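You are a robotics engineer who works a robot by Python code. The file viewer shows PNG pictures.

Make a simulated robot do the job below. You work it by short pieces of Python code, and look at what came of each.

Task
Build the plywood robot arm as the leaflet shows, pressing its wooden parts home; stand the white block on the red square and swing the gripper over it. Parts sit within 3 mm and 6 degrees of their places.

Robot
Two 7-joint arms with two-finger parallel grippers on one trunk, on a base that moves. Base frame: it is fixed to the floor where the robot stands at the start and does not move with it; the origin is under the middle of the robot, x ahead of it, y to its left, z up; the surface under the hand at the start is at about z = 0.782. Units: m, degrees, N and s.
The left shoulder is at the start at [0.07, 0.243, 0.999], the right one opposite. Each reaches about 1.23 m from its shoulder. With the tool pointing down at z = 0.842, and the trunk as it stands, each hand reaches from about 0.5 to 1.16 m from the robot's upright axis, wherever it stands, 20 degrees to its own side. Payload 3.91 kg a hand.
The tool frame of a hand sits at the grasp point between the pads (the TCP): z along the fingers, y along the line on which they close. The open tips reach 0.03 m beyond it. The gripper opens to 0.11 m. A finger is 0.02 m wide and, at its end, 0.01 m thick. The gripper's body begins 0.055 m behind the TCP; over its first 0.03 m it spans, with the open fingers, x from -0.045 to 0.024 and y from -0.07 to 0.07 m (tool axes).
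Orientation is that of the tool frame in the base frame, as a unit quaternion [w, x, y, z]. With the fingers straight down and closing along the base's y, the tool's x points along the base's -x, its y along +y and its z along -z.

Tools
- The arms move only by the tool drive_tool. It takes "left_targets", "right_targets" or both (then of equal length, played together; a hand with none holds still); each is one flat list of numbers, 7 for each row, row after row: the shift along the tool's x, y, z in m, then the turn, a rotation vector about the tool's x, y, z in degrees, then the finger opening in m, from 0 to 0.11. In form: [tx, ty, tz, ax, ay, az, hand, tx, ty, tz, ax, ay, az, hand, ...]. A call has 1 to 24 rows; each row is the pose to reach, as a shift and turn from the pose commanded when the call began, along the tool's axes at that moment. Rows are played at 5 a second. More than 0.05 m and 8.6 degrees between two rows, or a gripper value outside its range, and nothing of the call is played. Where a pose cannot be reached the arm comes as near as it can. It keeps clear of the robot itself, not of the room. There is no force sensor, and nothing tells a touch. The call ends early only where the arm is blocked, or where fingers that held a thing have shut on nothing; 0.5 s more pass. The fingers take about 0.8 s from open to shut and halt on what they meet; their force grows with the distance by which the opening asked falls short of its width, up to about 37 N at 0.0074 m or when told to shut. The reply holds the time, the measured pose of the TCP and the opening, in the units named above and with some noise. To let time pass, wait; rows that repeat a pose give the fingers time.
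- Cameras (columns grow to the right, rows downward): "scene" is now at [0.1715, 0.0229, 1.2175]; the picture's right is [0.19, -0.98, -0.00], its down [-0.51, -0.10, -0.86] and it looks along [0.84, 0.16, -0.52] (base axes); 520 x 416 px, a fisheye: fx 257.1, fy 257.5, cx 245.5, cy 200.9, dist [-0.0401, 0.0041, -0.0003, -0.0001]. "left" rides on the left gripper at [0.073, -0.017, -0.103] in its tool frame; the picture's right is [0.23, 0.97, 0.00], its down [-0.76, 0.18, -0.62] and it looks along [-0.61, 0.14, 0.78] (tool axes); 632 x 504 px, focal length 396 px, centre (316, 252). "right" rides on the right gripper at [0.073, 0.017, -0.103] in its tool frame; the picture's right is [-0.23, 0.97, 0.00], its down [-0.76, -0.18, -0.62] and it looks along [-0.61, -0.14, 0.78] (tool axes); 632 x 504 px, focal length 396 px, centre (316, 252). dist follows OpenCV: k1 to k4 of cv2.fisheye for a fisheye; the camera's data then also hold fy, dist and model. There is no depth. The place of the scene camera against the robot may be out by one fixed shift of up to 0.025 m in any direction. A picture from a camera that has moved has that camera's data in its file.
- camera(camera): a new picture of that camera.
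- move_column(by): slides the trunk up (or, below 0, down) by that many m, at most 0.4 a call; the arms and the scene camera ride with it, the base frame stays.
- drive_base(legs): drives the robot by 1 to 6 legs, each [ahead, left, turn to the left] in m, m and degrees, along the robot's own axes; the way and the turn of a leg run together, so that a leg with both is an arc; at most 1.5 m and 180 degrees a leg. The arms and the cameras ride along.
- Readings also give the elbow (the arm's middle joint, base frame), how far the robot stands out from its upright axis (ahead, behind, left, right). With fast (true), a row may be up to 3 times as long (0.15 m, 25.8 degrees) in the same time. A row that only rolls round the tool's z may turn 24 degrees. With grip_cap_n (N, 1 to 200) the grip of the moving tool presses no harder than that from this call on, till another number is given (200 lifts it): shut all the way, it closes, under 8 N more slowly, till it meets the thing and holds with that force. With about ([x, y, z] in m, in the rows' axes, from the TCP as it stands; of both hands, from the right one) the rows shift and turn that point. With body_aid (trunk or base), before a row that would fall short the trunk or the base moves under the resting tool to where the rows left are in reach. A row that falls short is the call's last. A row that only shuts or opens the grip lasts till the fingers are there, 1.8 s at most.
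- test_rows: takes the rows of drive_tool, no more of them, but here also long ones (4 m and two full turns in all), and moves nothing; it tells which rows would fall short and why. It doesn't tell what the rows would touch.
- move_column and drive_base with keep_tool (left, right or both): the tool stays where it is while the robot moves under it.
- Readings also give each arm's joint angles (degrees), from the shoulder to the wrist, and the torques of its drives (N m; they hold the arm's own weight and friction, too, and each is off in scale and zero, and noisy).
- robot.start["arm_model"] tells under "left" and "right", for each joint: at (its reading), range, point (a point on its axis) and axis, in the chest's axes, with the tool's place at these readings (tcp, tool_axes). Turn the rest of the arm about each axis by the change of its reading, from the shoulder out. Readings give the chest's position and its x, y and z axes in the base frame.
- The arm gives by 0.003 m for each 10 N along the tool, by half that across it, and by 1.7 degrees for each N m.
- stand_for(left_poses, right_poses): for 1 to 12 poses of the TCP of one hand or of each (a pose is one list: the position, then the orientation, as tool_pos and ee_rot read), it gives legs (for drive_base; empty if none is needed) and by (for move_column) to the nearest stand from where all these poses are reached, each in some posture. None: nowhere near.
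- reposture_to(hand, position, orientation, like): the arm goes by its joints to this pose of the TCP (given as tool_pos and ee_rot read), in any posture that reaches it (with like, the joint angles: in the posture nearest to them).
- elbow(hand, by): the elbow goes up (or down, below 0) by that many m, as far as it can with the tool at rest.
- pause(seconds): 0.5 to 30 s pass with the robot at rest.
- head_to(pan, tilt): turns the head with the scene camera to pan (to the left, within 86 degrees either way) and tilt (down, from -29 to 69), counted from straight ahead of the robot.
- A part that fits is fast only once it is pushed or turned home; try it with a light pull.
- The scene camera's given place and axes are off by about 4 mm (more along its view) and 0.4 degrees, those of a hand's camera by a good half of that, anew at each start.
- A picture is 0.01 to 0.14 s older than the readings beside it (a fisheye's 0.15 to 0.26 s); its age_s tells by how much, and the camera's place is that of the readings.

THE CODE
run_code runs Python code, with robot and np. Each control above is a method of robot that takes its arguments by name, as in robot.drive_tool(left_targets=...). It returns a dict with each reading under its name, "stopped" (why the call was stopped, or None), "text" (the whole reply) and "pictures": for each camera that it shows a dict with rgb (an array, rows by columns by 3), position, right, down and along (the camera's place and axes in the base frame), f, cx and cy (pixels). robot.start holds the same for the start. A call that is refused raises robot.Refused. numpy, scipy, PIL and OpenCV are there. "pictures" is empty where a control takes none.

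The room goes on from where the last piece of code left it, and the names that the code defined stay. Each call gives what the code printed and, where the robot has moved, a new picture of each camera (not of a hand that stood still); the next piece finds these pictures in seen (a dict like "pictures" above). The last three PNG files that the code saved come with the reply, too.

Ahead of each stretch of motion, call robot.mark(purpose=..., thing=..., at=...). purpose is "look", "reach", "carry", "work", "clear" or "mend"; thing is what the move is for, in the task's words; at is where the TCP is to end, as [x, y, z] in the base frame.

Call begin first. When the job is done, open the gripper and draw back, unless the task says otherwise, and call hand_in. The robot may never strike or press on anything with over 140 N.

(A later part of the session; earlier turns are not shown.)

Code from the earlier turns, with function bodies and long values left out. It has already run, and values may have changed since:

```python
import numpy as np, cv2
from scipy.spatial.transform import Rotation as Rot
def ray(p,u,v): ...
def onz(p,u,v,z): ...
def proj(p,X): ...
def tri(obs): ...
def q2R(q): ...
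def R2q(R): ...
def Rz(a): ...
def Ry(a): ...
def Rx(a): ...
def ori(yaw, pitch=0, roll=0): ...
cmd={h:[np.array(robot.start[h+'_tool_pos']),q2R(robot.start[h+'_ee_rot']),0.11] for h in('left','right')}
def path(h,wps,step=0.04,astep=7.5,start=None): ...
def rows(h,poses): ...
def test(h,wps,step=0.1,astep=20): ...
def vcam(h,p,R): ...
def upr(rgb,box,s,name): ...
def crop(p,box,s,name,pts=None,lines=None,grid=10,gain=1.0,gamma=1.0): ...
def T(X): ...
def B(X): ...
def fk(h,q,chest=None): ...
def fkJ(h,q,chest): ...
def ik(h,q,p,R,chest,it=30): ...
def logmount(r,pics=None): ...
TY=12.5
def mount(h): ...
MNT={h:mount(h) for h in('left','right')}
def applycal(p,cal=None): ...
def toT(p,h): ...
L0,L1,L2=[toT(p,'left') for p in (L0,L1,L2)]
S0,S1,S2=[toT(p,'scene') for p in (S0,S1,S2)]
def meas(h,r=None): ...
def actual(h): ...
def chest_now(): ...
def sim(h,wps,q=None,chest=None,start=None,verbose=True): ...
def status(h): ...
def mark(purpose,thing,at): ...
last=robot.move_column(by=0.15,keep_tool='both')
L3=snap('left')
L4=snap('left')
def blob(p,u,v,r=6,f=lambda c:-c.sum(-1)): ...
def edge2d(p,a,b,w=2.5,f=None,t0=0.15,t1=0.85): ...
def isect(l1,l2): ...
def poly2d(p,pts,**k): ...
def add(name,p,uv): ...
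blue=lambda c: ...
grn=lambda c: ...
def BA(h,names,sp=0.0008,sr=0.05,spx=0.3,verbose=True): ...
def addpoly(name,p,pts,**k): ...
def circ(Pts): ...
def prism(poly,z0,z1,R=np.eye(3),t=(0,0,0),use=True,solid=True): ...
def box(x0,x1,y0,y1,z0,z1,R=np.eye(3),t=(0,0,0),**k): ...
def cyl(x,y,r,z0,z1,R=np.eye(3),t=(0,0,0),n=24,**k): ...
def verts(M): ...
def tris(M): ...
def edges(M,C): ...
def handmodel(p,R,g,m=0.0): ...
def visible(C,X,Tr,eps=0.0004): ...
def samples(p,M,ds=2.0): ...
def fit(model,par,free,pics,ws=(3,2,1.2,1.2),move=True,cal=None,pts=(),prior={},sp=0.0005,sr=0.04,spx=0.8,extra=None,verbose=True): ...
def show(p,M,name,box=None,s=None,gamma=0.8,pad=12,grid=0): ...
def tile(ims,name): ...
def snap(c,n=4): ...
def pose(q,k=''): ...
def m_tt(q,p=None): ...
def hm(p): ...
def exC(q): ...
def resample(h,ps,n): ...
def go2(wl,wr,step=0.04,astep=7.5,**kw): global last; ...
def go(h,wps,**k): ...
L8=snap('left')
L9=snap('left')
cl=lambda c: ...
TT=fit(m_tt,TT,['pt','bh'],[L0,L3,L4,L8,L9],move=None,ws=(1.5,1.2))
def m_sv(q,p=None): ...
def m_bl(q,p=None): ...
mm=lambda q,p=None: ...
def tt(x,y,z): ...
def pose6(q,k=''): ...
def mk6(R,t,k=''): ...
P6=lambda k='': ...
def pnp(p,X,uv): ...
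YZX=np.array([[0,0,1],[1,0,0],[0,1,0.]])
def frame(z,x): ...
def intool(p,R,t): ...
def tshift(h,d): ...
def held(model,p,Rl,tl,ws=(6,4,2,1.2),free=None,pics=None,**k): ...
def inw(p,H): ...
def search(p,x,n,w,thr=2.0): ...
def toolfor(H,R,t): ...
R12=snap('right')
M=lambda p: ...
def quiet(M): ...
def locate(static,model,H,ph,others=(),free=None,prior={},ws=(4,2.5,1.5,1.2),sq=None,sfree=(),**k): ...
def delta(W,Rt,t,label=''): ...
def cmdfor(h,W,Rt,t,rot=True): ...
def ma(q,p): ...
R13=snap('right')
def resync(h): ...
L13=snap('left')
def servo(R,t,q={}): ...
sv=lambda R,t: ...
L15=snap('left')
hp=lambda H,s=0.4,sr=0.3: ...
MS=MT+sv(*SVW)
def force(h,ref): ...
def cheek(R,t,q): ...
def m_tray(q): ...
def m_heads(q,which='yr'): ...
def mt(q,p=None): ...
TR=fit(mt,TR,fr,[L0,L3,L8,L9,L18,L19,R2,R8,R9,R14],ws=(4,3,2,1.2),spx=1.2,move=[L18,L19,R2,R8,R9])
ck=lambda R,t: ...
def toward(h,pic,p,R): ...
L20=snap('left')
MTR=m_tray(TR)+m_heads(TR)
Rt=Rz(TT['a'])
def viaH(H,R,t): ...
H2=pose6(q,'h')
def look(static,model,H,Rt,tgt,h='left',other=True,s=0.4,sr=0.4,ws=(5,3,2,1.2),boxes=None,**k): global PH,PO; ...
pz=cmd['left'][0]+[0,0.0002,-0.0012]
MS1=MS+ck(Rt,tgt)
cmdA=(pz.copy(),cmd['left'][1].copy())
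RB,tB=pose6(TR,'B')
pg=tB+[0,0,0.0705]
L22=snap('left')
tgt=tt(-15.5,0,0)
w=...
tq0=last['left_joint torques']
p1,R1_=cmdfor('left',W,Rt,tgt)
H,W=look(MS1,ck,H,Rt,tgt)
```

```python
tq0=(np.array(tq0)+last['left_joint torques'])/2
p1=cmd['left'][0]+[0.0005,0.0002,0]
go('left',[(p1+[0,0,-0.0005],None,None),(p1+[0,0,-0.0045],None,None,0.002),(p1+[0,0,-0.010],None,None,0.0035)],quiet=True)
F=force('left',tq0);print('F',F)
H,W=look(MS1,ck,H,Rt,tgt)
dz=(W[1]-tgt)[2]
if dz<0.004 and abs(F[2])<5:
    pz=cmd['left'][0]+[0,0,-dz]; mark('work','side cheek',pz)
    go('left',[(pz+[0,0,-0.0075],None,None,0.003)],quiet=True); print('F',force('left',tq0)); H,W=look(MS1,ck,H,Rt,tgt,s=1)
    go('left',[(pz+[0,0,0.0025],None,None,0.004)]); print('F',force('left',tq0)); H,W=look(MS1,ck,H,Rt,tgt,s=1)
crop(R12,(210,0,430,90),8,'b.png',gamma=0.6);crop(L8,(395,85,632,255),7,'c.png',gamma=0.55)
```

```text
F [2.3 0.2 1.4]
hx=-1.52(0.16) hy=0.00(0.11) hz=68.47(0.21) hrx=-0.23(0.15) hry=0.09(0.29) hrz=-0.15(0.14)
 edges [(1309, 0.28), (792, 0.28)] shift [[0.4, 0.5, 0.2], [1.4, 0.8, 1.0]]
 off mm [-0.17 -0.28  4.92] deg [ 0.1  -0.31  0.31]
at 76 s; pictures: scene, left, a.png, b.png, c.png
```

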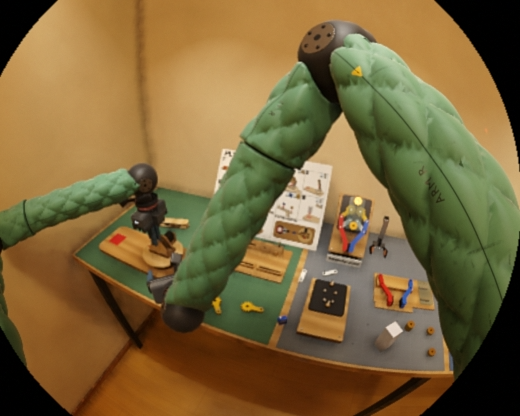

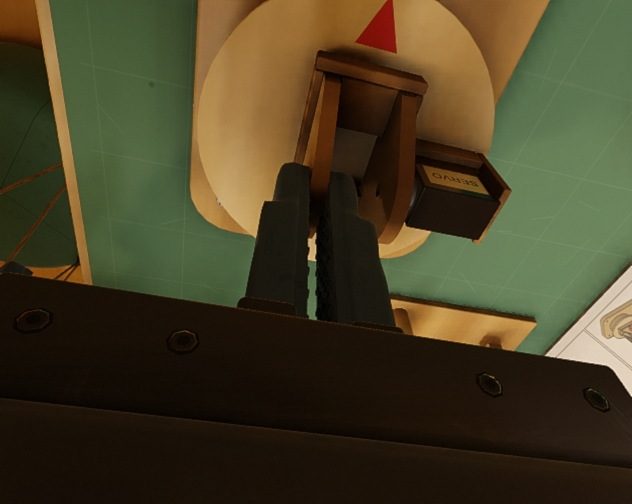

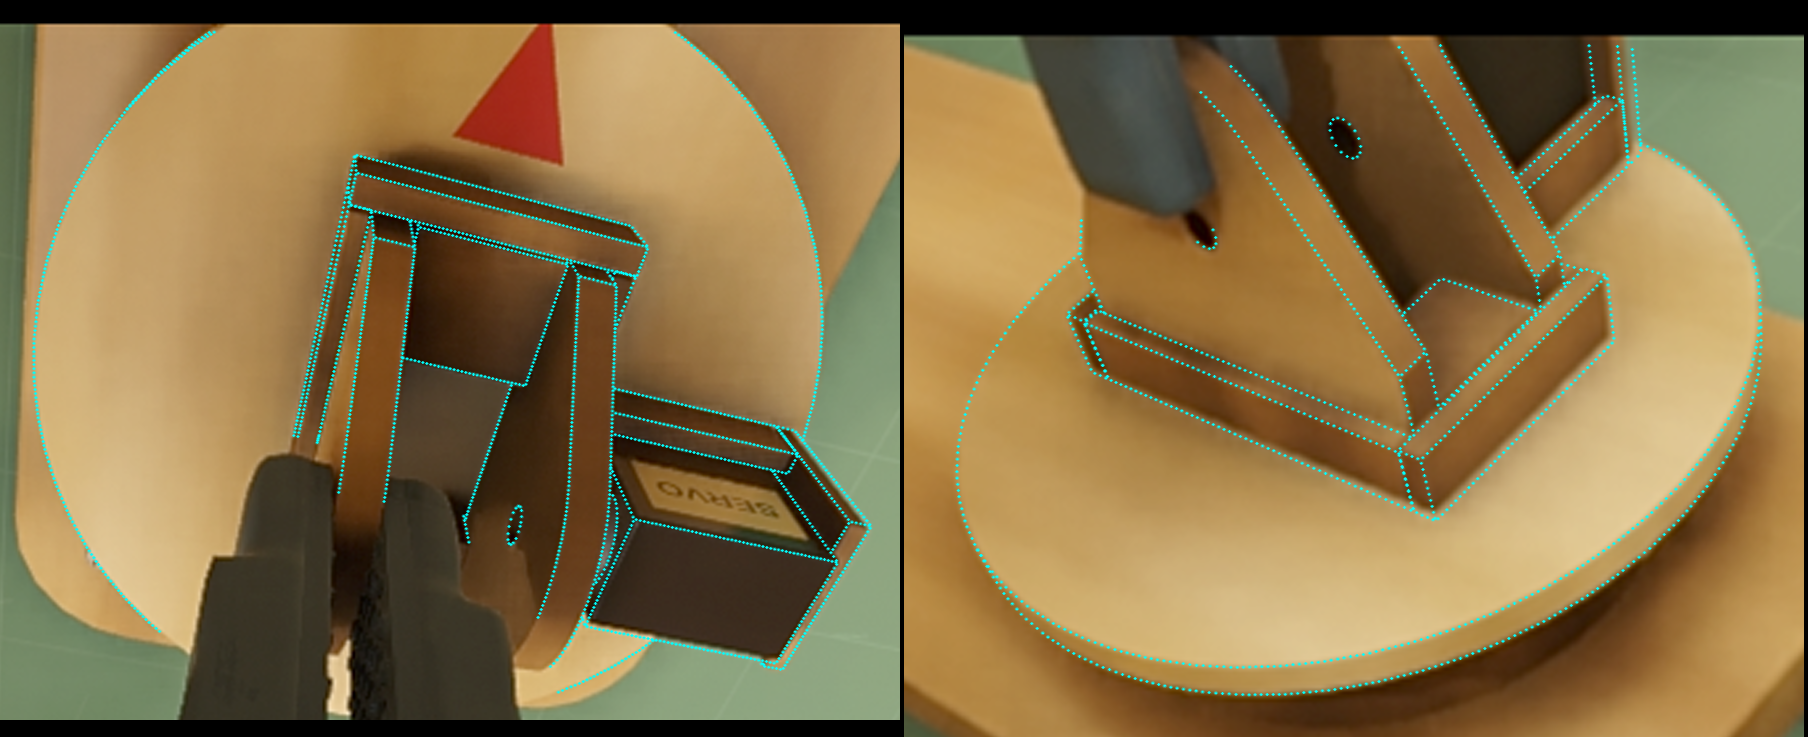

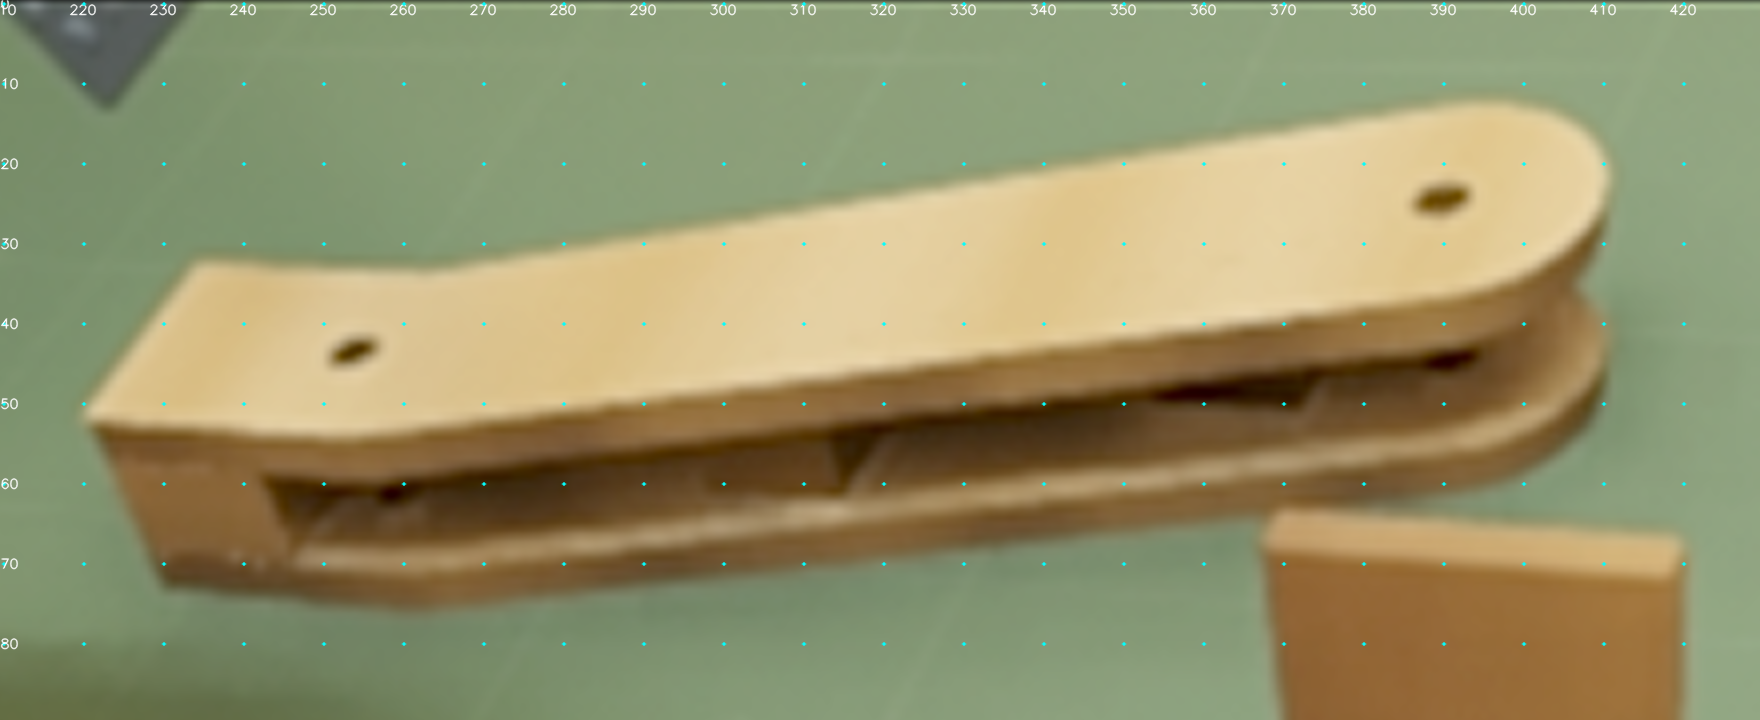

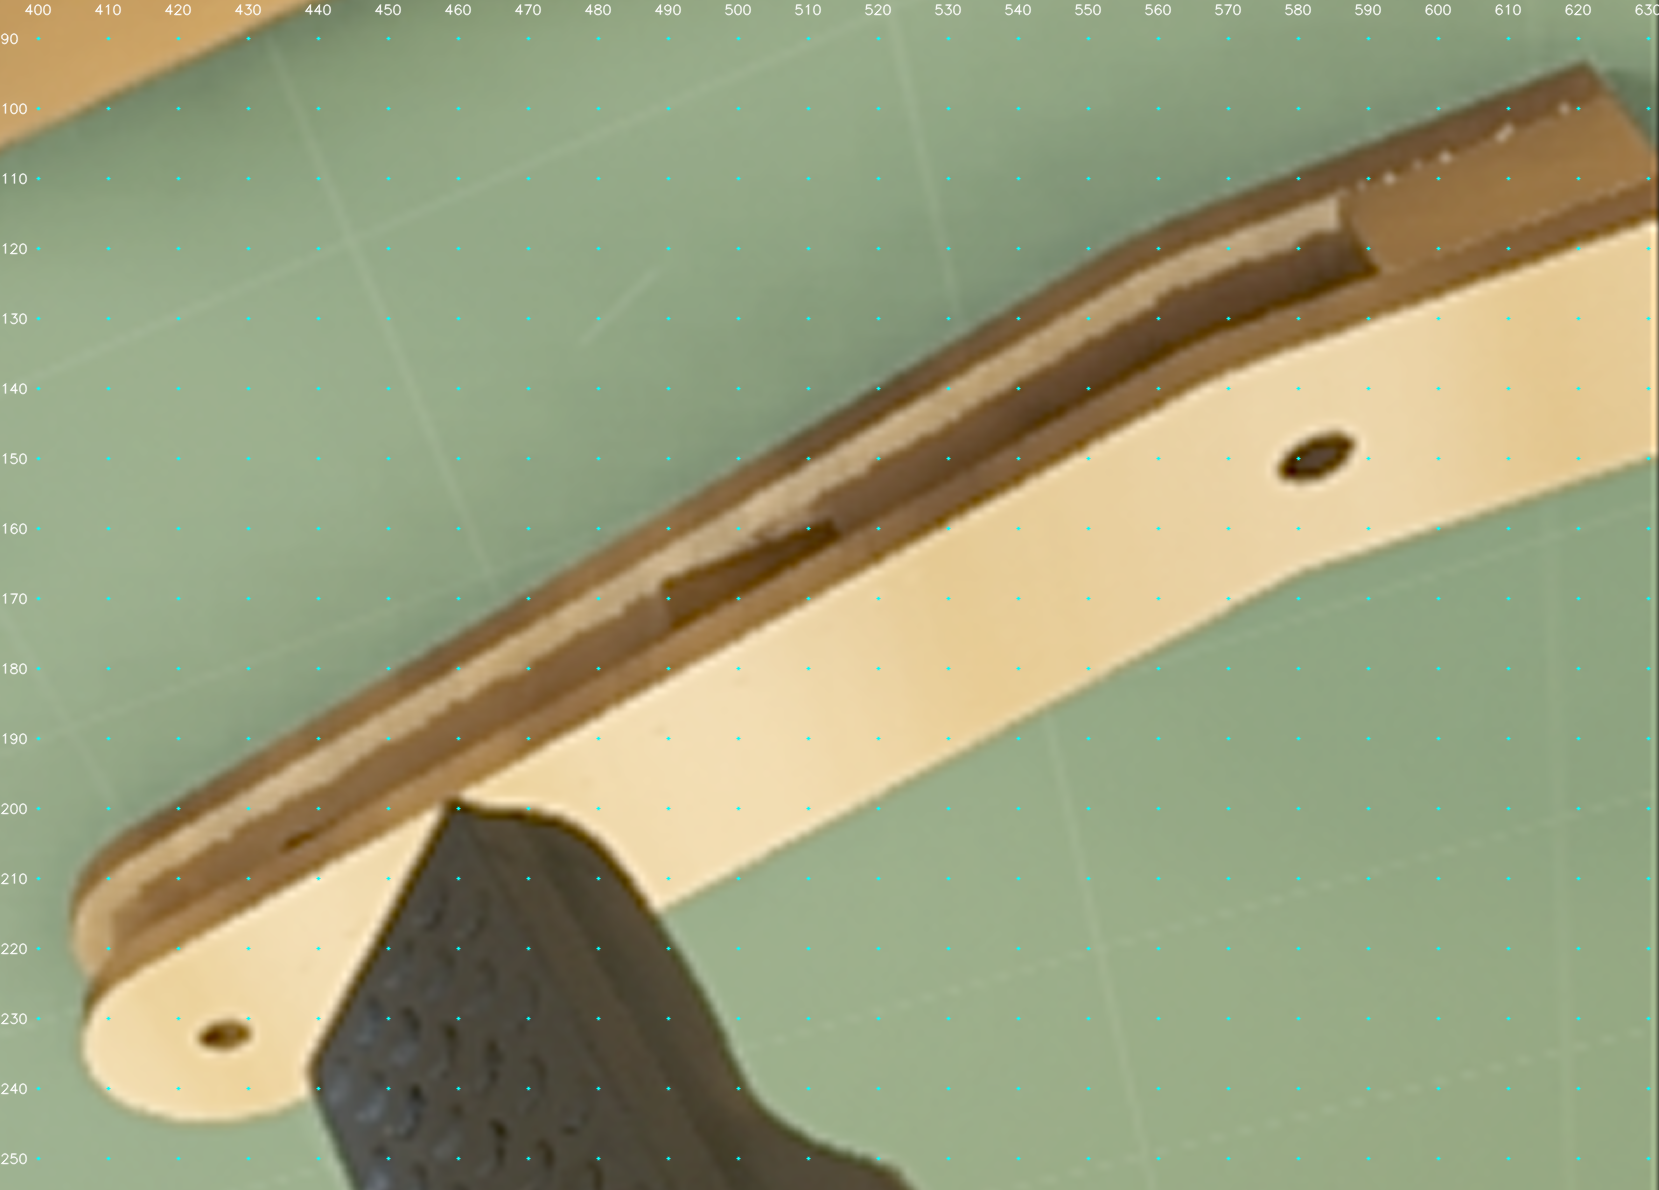

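```python
pz=cmd['left'][0]+[0,0,-0.0035]; mark('work','side cheek',pz)
go('left',[(pz+[0,0,-0.0078],None,None,0.003)],quiet=True); print('F',force('left',tq0)); H,W=look(MS1,ck,H,Rt,tgt,s=1)
go('left',[(pz+[0,0,0.003],None,None,0.004)]); print('F',force('left',tq0)); H,W=look(MS1,ck,H,Rt,tgt,s=1)
```

```text
F [-3.2  4.6 20.1]
hx=-1.37(0.17) hy=0.31(0.08) hz=68.54(0.21) hrx=-0.38(0.11) hry=0.17(0.30) hrz=-0.22(0.14)
 edges [(1360, 0.31), (773, 0.27)] shift [[0.2, 0.9, 1.1], [0.6, 0.6, 0.5]]
 off mm [0.66 0.22 0.02] deg [ 0.3  -0.52  0.6 ]
left t 78.3 pos [0.717  0.3111 0.9023] err mm [ 2.2 -0.7 -4. ] rot err [ 0.19  0.12 -0.1 ] grip 0.0053 
   q [78.1, 68.2, -81.1, 114.4, 84.2, -89.5, -54.9] tq [33.66, 7.39, 21.15, 4.18, 0.75, -0.77, 0.05] elbow [0.28 0.56 1.11]
F [ 3.9  1.3 -6.7]
hx=-1.38(0.17) hy=0.37(0.08) hz=68.53(0.21) hrx=-0.06(0.11) hry=0.14(0.30) hrz=-0.07(0.14)
 edges [(1367, 0.31), (789, 0.28)] shift [[0.2, 0.9, 1.1], [0.8, 0.5, 0.9]]
 off mm [0.67 0.25 0.03] deg [ 0.42 -0.59  0.59]
at 78 s; pictures: scene, left, a.png
```

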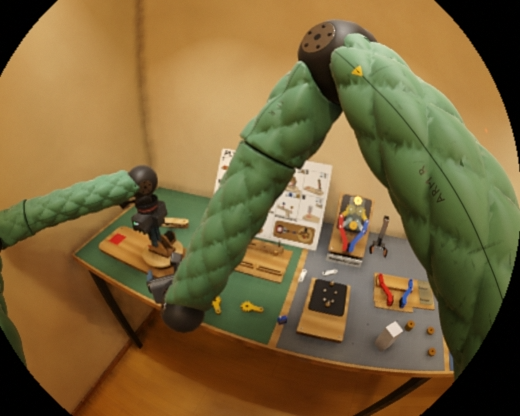

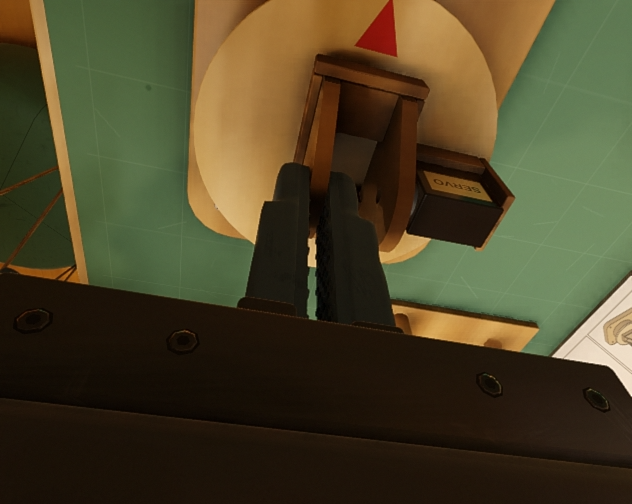

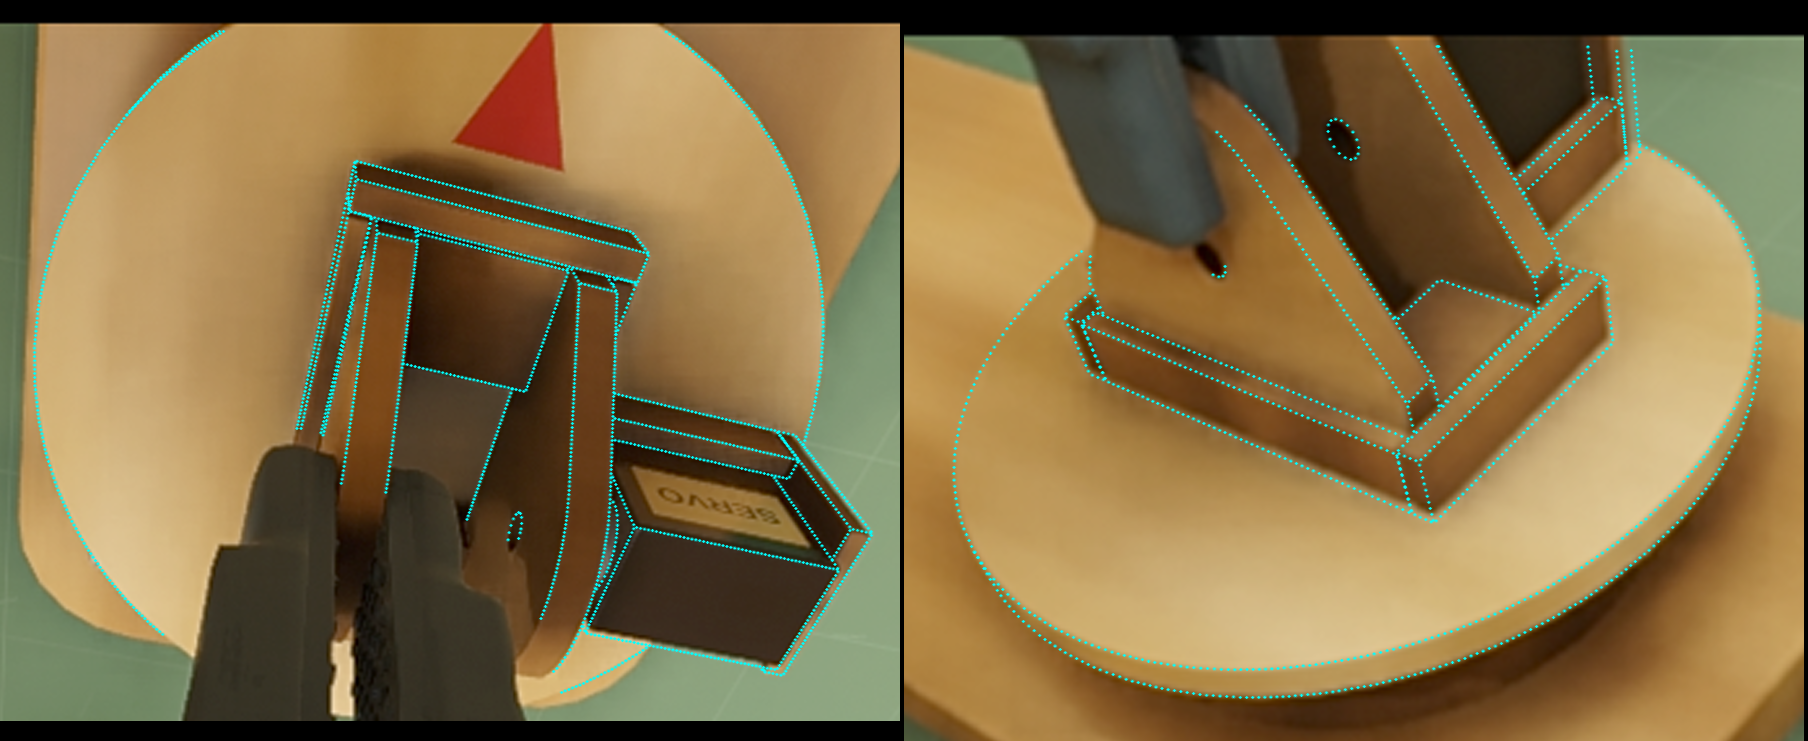

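```python
CB=(W[0].copy(),W[1].copy()); MS2=MS1+ck(*CB)
def upper(R,t,q):
    w,r=q['uw']/2,q['ur']; e=np.array([q['ey'],q['ez']]); h=np.array([0,q['uhz']]); s=(e-h)/np.linalg.norm(e-h); n=np.array([s[1],-s[0]])
    def kink(sg):
        p0=h+sg*r*n; return p0+s*(sg*w-p0[0])/s[0]
    a=np.linspace(0,np.pi,13)
    poly=[tuple(kink(1))]+[tuple(e+r*(np.cos(k)*n+np.sin(k)*s)) for k in a]+[tuple(kink(-1)),(-w,0),(w,0)]
    M=[]
    for sg in(1,-1):
        M+=[prism(poly,sg*q['ui'],sg*q['uo'],R@YZX,t)]+[cyl(c[0],c[1],q['uhr'],sg*q['ui'],sg*q['uo'],R@YZX,t,n=16,solid=False) for c in(h,e)]
    M+=[box(-q['ui'],q['ui'],-w,w,0,q['uf'],R,t),box(-q['ui'],q['ui'],q['sy0'],q['sy1'],q['sz0'],q['sz1'],R,t,use=q.get('usp',False)),box(-q['ui'],q['ui'],10,30,78,92,R,t,use=False)]
    return M
UA=dict(uw=29.5,ur=15,ey=42.8,ez=147.5,uhz=30,ui=5.7,uo=11.5,uhr=3,uf=20,sy0=30,sy1=52,sz0=120,sz1=135,x=902.2,y=507.7,z=794.7,a=-4.2)
def uapose(q): return Rz(q['a'])@np.array([[0,1,0],[0,0,-1],[-1,0,0.]]),np.array([q['x'],q['y'],q['z']])*1e-3
mu=lambda q,p=None:upper(*uapose(q),q)
UP=[L0,L2,L3,L4,L8,L9,L13,L15,R12,R13]
UA=fit(mu,UA,['x','y','z','a','uw','ur','ey','ez','uhz','ui','uo','uhr','uf'],UP,move=None,ws=(3,2,1.2))
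tile([show(p,mu(UA),None,gamma=0.6) for p in (L8,R12)],'a.png')
Ru,tu=uapose(UA)
for uv in[(372.5,50.8),(354,49.3),(316,62),(298,61.3)]: print(Ru.T@(onz(R12,*uv,(UA['z']-UA['ui'])*1e-3)-tu)*1e3)
for uv in[(435,205.5),(490,167.5),(513,159)]: print(Ru.T@(onz(L8,*uv,(UA['z']-UA['ui'])*1e-3)-tu)*1e3)
```

```text
x=900.46(0.11) y=508.20(0.14) z=794.85(0.05) a=-0.57(0.19) uw=29.90(0.13) ur=16.84(0.04) ey=34.72(0.42) ez=150.31(0.19) uhz=29.96(0.18) ui=6.19(0.02) uo=11.38(0.03) uhr=2.71(0.07) uf=22.50(0.19)
 edges [(251, 0.19), (410, 0.16), (408, 0.18), (317, 0.15), (619, 0.15), (442, 0.12), (378, 0.23), (300, 0.28), (548, 0.27), (420, 0.23)] shift []
[  6.1939  24.3874 135.9543]
[  6.1939  24.9328 118.0253]
[ 6.1939  3.7855 88.5668]
[ 6.1939  2.8796 70.2568]
[  6.1939  24.7891 137.0793]
[ 6.1939  3.6967 87.2185]
[ 6.1939  3.3646 70.6457]
at 78 s; pictures: a.png
```

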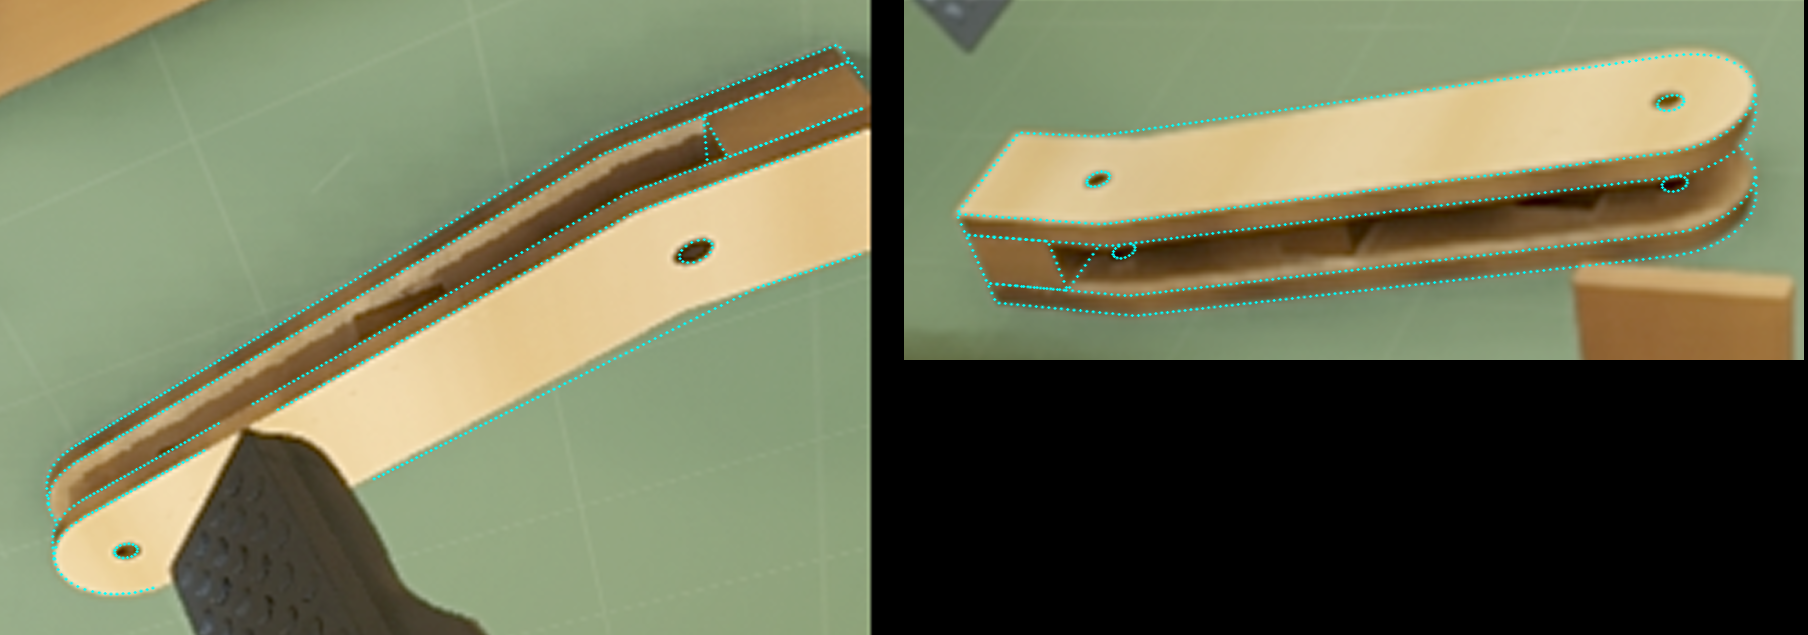

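```python
def uedges(q):
    w,r=q['uw']/2,q['ur']; e=np.array([q['ey'],q['ez']]); out=[]
    for sg,k in((1,np.array([w,q['k1']])),(-1,np.array([-w,q['k2']]))):
        d=k-e; th=np.arctan2(d[1],d[0])+sg*np.arccos(r/np.linalg.norm(d)); out.append((k,th))
    return e,out
def upper(R,t,q):
    w,r=q['uw']/2,q['ur']; h=np.array([0,q['uhz']]); e,((k1,t1),(k2,t2))=uedges(q)
    a=np.linspace(t1,t2+2*np.pi,13)
    poly=[tuple(k1)]+[tuple(e+r*np.array([np.cos(k),np.sin(k)])) for k in a]+[tuple(k2),(-w,0),(w,0)]
    M=[]
    for sg in(1,-1):
        M+=[prism(poly,sg*q['ui'],sg*q['uo'],R@YZX,t)]+[cyl(c[0],c[1],q['uhr'],sg*q['ui'],sg*q['uo'],R@YZX,t,n=16,solid=False) for c in(h,e)]
    M+=[box(-q['ui'],q['ui'],-w,w,0,q['uf'],R,t),box(-q['ui'],q['ui'],q['ey']-10,q['ey']+10,118,137,R,t,use=False),box(-q['ui'],q['ui'],3.5,22,70,88,R,t,use=False)]
    return M
UA.update(k1=36,k2=36,ur=17)
UA=fit(mu,UA,['x','y','z','a','uw','ur','ey','ez','uhz','ui','uo','uhr','uf','k1','k2'],UP,move=None,ws=(3,2,1.2))
tile([show(p,mu(UA),None,gamma=0.6) for p in (L8,R12)],'a.png')
ua=lambda R,t:upper(R,t,UA); Ru,tu=uapose(UA)
e,((k1,t1),(k2,t2))=uedges(UA); print(np.degrees([t1,t2+np.pi]))
lean=-(t1+t2+np.pi)/2; s_=np.array([0,np.sin(lean),np.cos(lean)]); zc=76
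yc=(k1[0]+(zc-k1[1])*np.tan(-t1)+k2[0]+(zc-k2[1])*np.tan(-(t2+np.pi)))/2
be=np.radians(45); Gl=frame(np.cos(be)*np.array([1,0,0])-np.sin(be)*s_,-s_); gl=np.array([1.5,yc,zc])*1e-3-0.03*Gl[:,2]
Rg,pg=Ru@Gl,tu+Ru@gl; Rt=Rz(TT['a']); tgt=tt(0.3,0,0); Rp,pp=Rt@Gl,tgt+Rt@gl
print(Rg,pg,Rp,pp); Mh=handmodel(pg,Rg,0.05); print(verts(Mh[:2])[:,2].min(),Mh[4]['V'],'wrist',pg-0.19*Rg[:,2])
print('leaflet corner',onz(L8,362,265,0.783),onz(L3,204,182,0.783),tri([(L2,289.5,278),(S2,227-5,112)]))
```

```text
x=900.35(0.11) y=508.13(0.14) z=794.89(0.05) a=-0.79(0.20) uw=29.64(0.13) ur=17.28(0.05) ey=35.63(0.46) ez=149.68(0.20) uhz=30.13(0.19) ui=6.19(0.02) uo=11.39(0.02) uhr=2.77(0.07) uf=22.51(0.19) k1=32.26(0.58) k2=38.11(0.31)
 edges [(267, 0.15), (436, 0.14), (417, 0.16), (316, 0.13), (658, 0.11), (441, 0.12), (384, 0.21), (301, 0.26), (564, 0.25), (418, 0.22)] shift []
[-18.3806 -16.2154]
[[-0.2009  0.9588 -0.2009]
 [ 0.678   0.2841  0.678 ]
 [ 0.7071 -0.     -0.7071]] [0.9181 0.4116 0.8146] [[-0.7078  0.0033  0.7064]
 [-0.2078  0.9548 -0.2127]
 [-0.6751 -0.2973 -0.6751]] [0.7129 0.3292 0.9311]
0.7863225340540745 [[0.8723 0.3022 0.8429]
 [0.8592 0.3462 0.8889]
 [1.0031 0.3889 0.8889]
 [1.0161 0.3448 0.8429]
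 [0.8663 0.3225 0.8217]
 [0.8532 0.3666 0.8676]
 [0.997  0.4092 0.8676]
 [1.0101 0.3651 0.8217]] wrist [0.9563 0.2828 0.949 ]
leaflet corner [0.9819 0.2718 0.783 ] [0.9786 0.2741 0.783 ] (array([1.0579, 0.2415, 1.0471]), [array([-3.3, -2. ]), array([-1.1, -0.4])])
at 78 s; pictures: a.png
```

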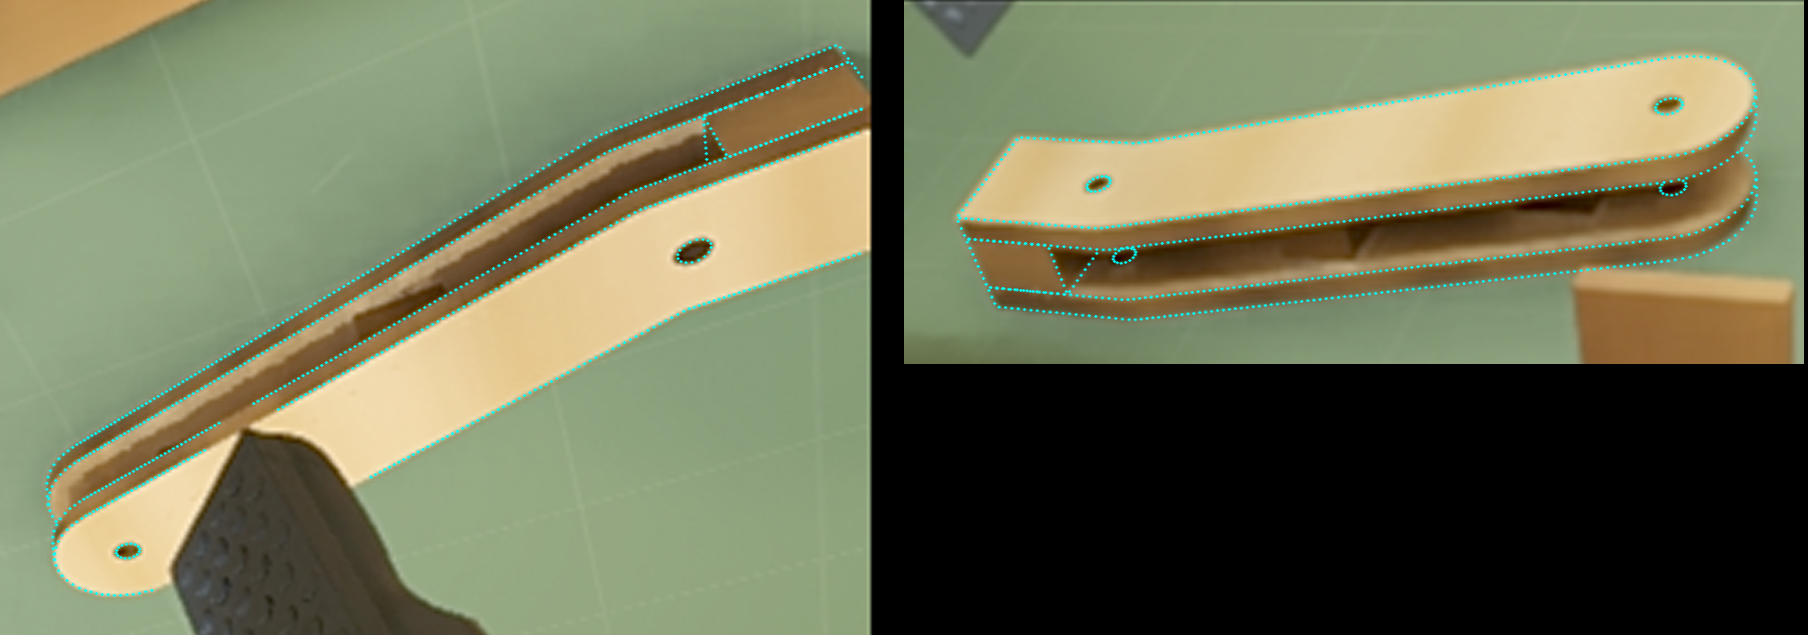

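```python
for p,uv in((L2,(289.5,278)),(L2,(340,150)),(L2,(398,8)),(L1,(503,232)),(L1,(573,41))):
    d=ray(p,*uv); print(p['position']+d*(0.273-p['position'][1])/d[1])
print(tri([(L2,398,8),(L1,573,41),(L8,362,265),(L3,204,182)]), tri([(L2,312,178),(L1,493.5,212)]))
be=np.radians(41); Gl=frame(np.cos(be)*np.array([1,0,0])-np.sin(be)*s_,-s_); gl=np.array([1.5,yc,zc])*1e-3-0.03*Gl[:,2]
Rg,pg=Ru@Gl,tu+Ru@gl; Rp,pp=Rt@Gl,tgt+Rt@gl; print('wrist',pg-0.19*Rg[:,2])
def slerp(A,B,f): return A@Rot.from_rotvec(Rot.from_matrix(A.T@B).as_rotvec()*f).as_matrix()
wl=[(cmd['left'][0]+[0,0,0.03],None,0.016,0.015),((0.80,0.37,0.95),slerp(cmd['left'][1],Rg,0.4),0.05),(pg+[0,0,0.06],Rg,0.06)]
wl2=[(pg,None,None),(pg+[-0.01,0.01,0.08],None,None),((0.82,0.43,1.0),slerp(Rg,Rp,0.4),None),(pp+[0,0,0.07],Rp,None),(pp,None,None)]
sim('left',wl+wl2);test('left',wl+wl2)
Ro=ori(68,48); po=np.array([0.655,0.155,0.975]); Rn=cmd['right'][1]
def vc(h,p,R): return applycal(dict(hand=h,tp=np.array(p),tR=R,f=396.4,cx=316,cy=252))
v=vc('right',po,Ro); print(v['position'],proj(v,[tt(0,0,0),tt(0,0,55),tt(0,35,150),tt(0,35,175),tt(-60,0,30),tt(-50,35,150),tt(0,-25,160)]).round())
for sg in(1,-1):
    rv=np.degrees(Rot.from_matrix(Rn.T@Ro@Rz(180)).as_rotvec())
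    wr=[(cmd['right'][0]*(1-f)+po*f,slerp(Rn,Ro@Rz(180),f)@Rz(sg*180*f),None) for f in(1/3,2/3,1)]
    print(sg,rv); sim('right',wr); test('right',wr)
```

```text
[1.1217 0.273  1.0461]
[1.047  0.273  0.9064]
[0.9778 0.273  0.7851]
[1.0704 0.273  0.9567]
[0.9827 0.273  0.7846]
(array([0.9791, 0.2731, 0.7848]), [array([-0.9,  0.6]), array([ 2.7, -2.2]), array([-0.1, -0.2]), array([-1.5,  0.9])]) (array([1.0474, 0.2473, 0.9438]), [array([ 0.8, -0.7]), array([-0.8,  0.7])])
wrist [0.9531 0.2936 0.9594]
q [ 80.  68. -80. 114.  86. -92. -56.] err 0.000 elbow [0.281 0.564 1.111] wrist [0.713 0.312 1.126]
q [  84.   59.  -84.  100.   74. -102.  -55.] err 0.000 elbow [0.36  0.537 1.119] wrist [0.81  0.318 1.132]
q [  84.   43.  -94.   77.   55. -107.  -52.] err 0.000 elbow [0.487 0.457 1.1  ] wrist [0.953 0.294 1.019]
q [  80.   42.  -95.   75.   54. -104.  -51.] err 0.000 elbow [0.491 0.449 1.073] wrist [0.953 0.294 0.959]
q [  85.   45.  -94.   79.   56. -108.  -53.] err 0.000 elbow [0.475 0.467 1.109] wrist [0.943 0.304 1.039]
q [ 82.  62. -75.  95.  77. -98. -21.] err 0.000 elbow [0.335 0.547 1.116] wrist [0.809 0.403 1.188]
q [ 65.  85. -67. 126.  68. -41.  46.] err 0.000 elbow [0.117 0.582 1.126] wrist [0.568 0.366 1.119]
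q [ 60.  84. -71. 125.  60. -35.  50.] err 0.000 elbow [0.121 0.582 1.114] wrist [0.568 0.366 1.049]
every row is in reach
[0.5925 0.0452 0.9891] [[301.  84.]
 [313. 152.]
 [354. 270.]
 [359. 300.]
 [379.  91.]
 [412. 260.]
 [321. 290.]]
1 [ 19.5636 -21.086  -11.7914]
q [ 104.    2. -119.  121. -164.   63.  172.] err 0.000 elbow [ 0.75  -0.324  1.269] wrist [0.53  0.042 1.008]
q [  63.   12.  -78.  121. -154.   73.  172.] err 0.000 elbow [ 0.722 -0.425  0.918] wrist [0.565 0.031 1.056]
q [  25.  -16.  -36.  119. -164.  101.  172.] err 0.019 elbow [ 0.438 -0.223  0.697] wrist [0.616 0.014 1.1  ]
right hand would fall short: row 9 (row 9: the arm would meet the robot's body; short by 0.005 m and 9.0 degrees; another posture of the arm reaches the last pose; with body_aid the robot looks for a place from which the rows are in reach)
-1 [ 19.5636 -21.086  -11.7914]
q [ 108.   -0. -122.  121. -164.   62.   57.] err 0.120 elbow [ 0.736 -0.305  1.304] wrist [0.53  0.042 1.008]
q [ 126.   -6. -131.  121. -164.   41.   12.] err 0.000 elbow [ 0.655 -0.268  1.448] wrist [0.565 0.03  1.056]
q [ 132.   -5. -134.  119. -164.   24.  -49.] err 0.000 elbow [ 0.625 -0.286  1.495] wrist [0.602 0.024 1.102]
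right hand would fall short: row 1, 2, 3, 4, 5, 6, 7, 8, 9, 10, 11, 12 (row 1: the arm would meet the robot's body; short by 0.007 m and 15.0 degrees; another posture of the arm reaches the last pose; with body_aid the robot looks for a place from which the rows are in reach)
at 78 s; pictures: scene
```

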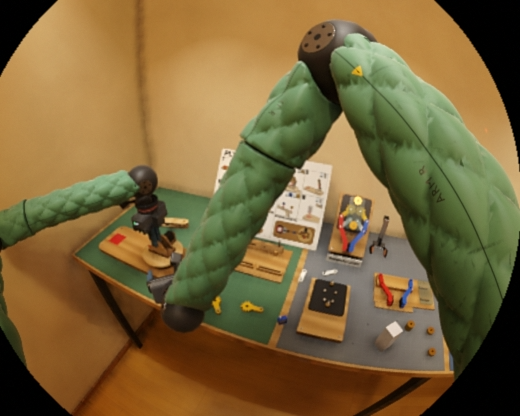

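```python
qn=np.array(last['right_joint angles'])
qo,e_,pts=ik('right',[85,20,-85,118,-120,60,-70],po,Ro,chest_now(),100); print(qo.round(),e_,pts[3])
for f in np.linspace(0,1,7):
    t,R,pts,J=fkJ('right',qn*(1-f)+qo*f,chest_now()); print(t.round(3),(t+R@MNT['right'][0]).round(3),pts[5].round(3),pts[3].round(3))
```

```text
[  95.   15. -100.  119. -134.   52. -114.] 1.9384423015263945e-07 [ 0.7733 -0.4379  1.1902]
[0.615 0.184 0.899] [0.576 0.121 1.003] [0.489 0.057 0.964] [ 0.626 -0.154  1.397]
[0.606 0.189 0.902] [0.545 0.163 1.011] [0.486 0.068 0.986] [ 0.666 -0.195  1.372]
[0.603 0.191 0.911] [0.518 0.185 1.005] [0.492 0.073 1.011] [ 0.701 -0.239  1.341]
[0.606 0.189 0.923] [0.501 0.179 0.994] [0.508 0.072 1.037] [ 0.73  -0.286  1.307]
[0.615 0.184 0.939] [0.503 0.145 0.986] [0.533 0.064 1.062] [ 0.752 -0.335  1.269]
[0.632 0.172 0.957] [0.534 0.096 0.984] [0.565 0.048 1.084] [ 0.767 -0.386  1.23 ]
[0.655 0.155 0.975] [0.592 0.045 0.99 ] [0.602 0.024 1.102] [ 0.773 -0.438  1.19 ]
at 78 s; pictures: none, as the robot has not moved
```

```python
mark('clear','side cheek',cmd['left'][0]+[0,0,0.03])
go('left',[(None,None,0.016)],quiet=True)
mark('reach','upper arm',pg)
go('left',wl); L23=snap('left')
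mark('look','upper arm',po)
def repost(h,p,R,like):
    global last
    last=robot.reposture_to(hand=h,position=[float(x) for x in B(p)],orientation=[float(x) for x in R2q(Rz(TY)@R)],like=[float(x) for x in like]); print(last['stopped'])
    cmd[h][0]=np.array(p);cmd[h][1]=R; status(h)
repost('right',po,Ro,qo); R21=snap('right')
fit(mu,UA,[],[L23],ws=(6,4,2,1.2)); fit(lambda q,p:MS2,{},[],[R21],ws=(6,4,2,1.2))
tile([show(L23,mu(UA),None,gamma=0.6),show(R21,MS2,None,gamma=0.6)],'a.png')
```

```text
left t 81.2 pos [0.9204 0.4122 0.8747] err mm [ 2.7 -0.9 -1.4] rot err [-0.02  0.29 -0.21] grip 0.06 
   q [84.6, 44.0, -94.6, 78.8, 55.9, -107.7, -51.8] tq [49.27, 3.43, 17.51, 1.63, -0.24, -0.75, 0.05] elbow [0.48 0.46 1.1 ]
None
right t 88.1 pos [0.6552 0.1573 0.975 ] err mm [0.2 2.3 0. ] rot err [-0.06  0.11 -0.12] grip 0.1005 
   q [94.4, 14.6, -99.1, 120.1, -134.3, 53.6, -113.8] tq [46.51, -0.39, 16.76, 2.03, -0.53, -0.19, 0.36] elbow [ 0.77 -0.44  1.19]

 edges [(302, 0.26)] shift [[-0.2, -0.3, 1.5]]

 edges [(813, 0.25)] shift [[1.1, 0.3, 0.5]]
at 88 s; pictures: scene, right, left, a.png
```

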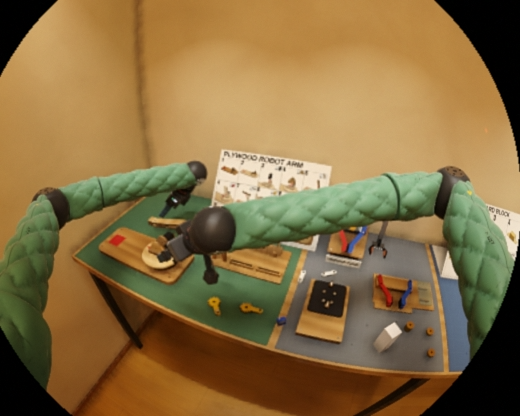

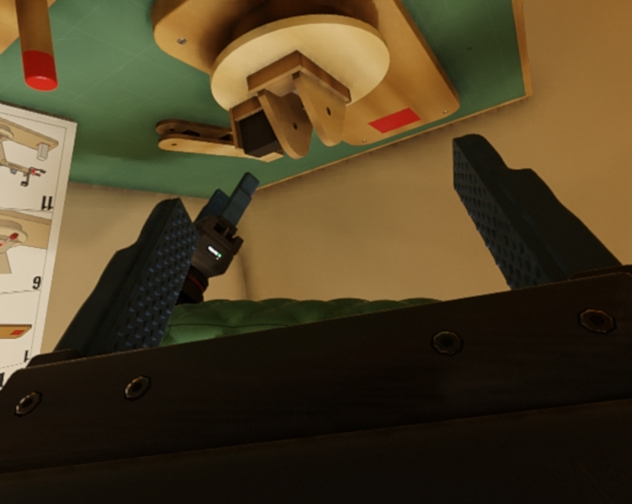

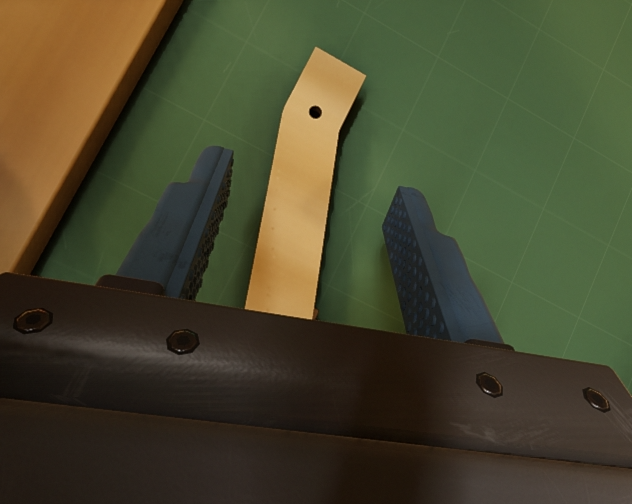

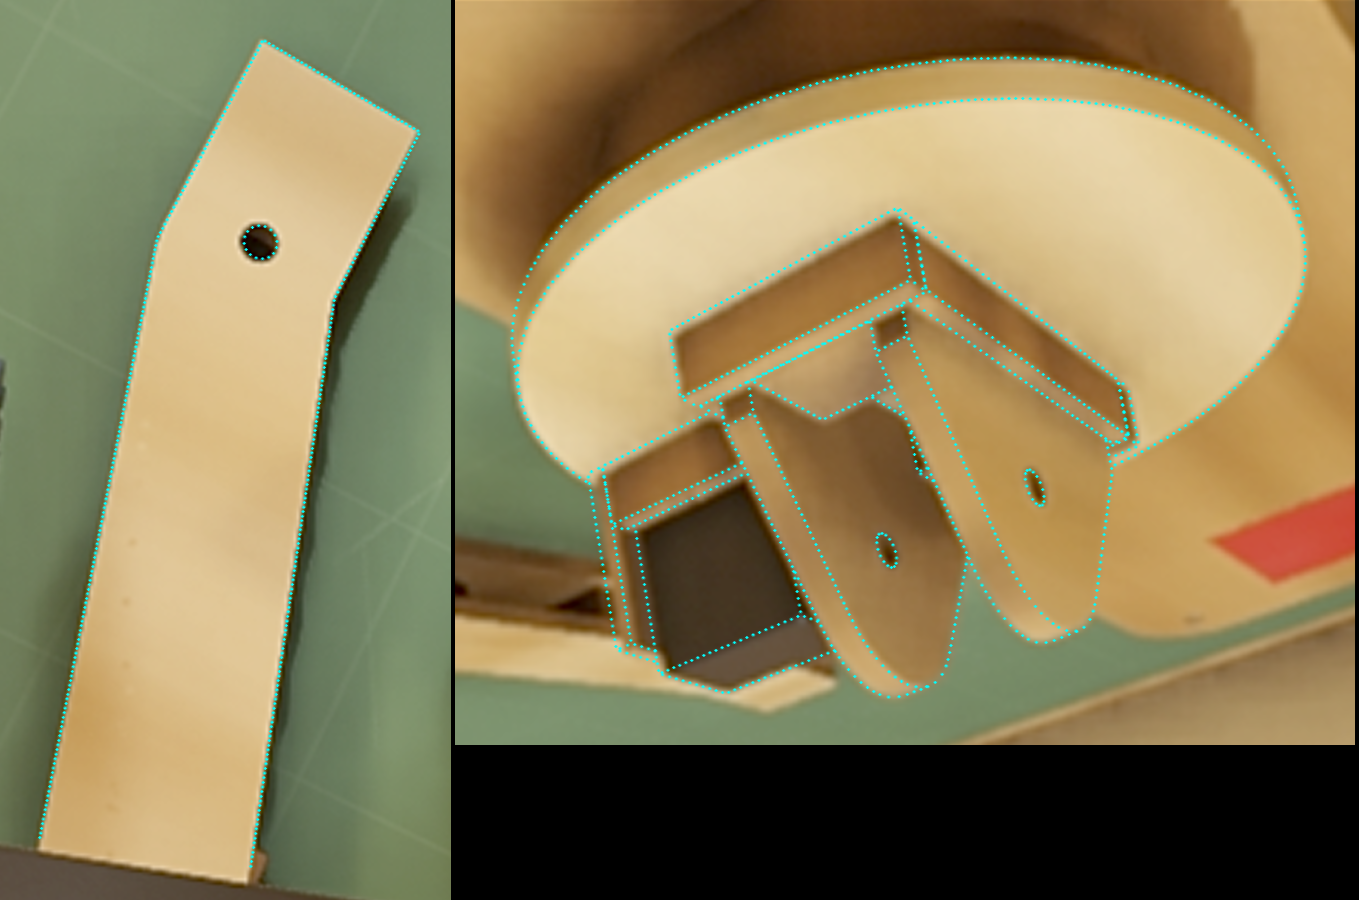

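```python
mark('reach','upper arm',pg)
p1,R1_=toward('left',L23,pg,Rg)
go('left',[(p1+[0,0,0.02],R1_,0.05,0.02),(p1+[0,0,0.0025],None,0.046,0.009)]); L24=snap('left')
UA=fit(mu,UA,['x','y','z','a','uw','ur','ey','ez','uhz','uhr','k1','k2'],UP+[L23,L24],move=[L23,L24],ws=(6,4,2,1.2)); Ru,tu=uapose(UA)
H=intool(L24,Ru,tu); print(H,-Gl.T@gl); delta((L24['tR'],L24['tp']),Ru@Gl,tu+Ru@gl)
show(L24,mu(UA),'a.png',gamma=0.6,pad=60)
```

```text
left t 89.4 pos [0.9176 0.4134 0.8187] err mm [ 1.5 -0.6 -0.1] rot err [0.09 0.17 0.07] grip 0.0464 
   q [80.7, 43.2, -94.8, 76.8, 54.1, -104.3, -49.9] tq [48.88, 4.46, 16.97, 1.49, -0.23, -0.63, 0.06] elbow [0.48 0.45 1.08]
x=900.12(0.08) y=507.95(0.09) z=794.92(0.05) a=-0.56(0.14) uw=29.59(0.07) ur=17.23(0.03) ey=35.23(0.33) ez=149.70(0.15) uhz=29.98(0.12) uhr=2.84(0.06) k1=32.91(0.25) k2=37.71(0.20)
 edges [(266, 0.17), (439, 0.13), (417, 0.18), (315, 0.15), (656, 0.12), (440, 0.11), (383, 0.23), (302, 0.3), (567, 0.28), (418, 0.21), (303, 0.12), (706, 0.14)] shift [[-0.3, -0.1, 0.8], [0.8, -0.7, 1.4]]
(array([[-0.6575, -0.2249, -0.7191],
       [-0.002 ,  0.9549, -0.2968],
       [ 0.7535, -0.1937, -0.6283]]), array([0.0562, 0.0102, 0.0817])) [0.0586 0.0104 0.079 ]
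 off mm [0.13 0.   3.47] deg [ 0.14 -0.08 -0.03]
at 89 s; pictures: scene, left, a.png
```

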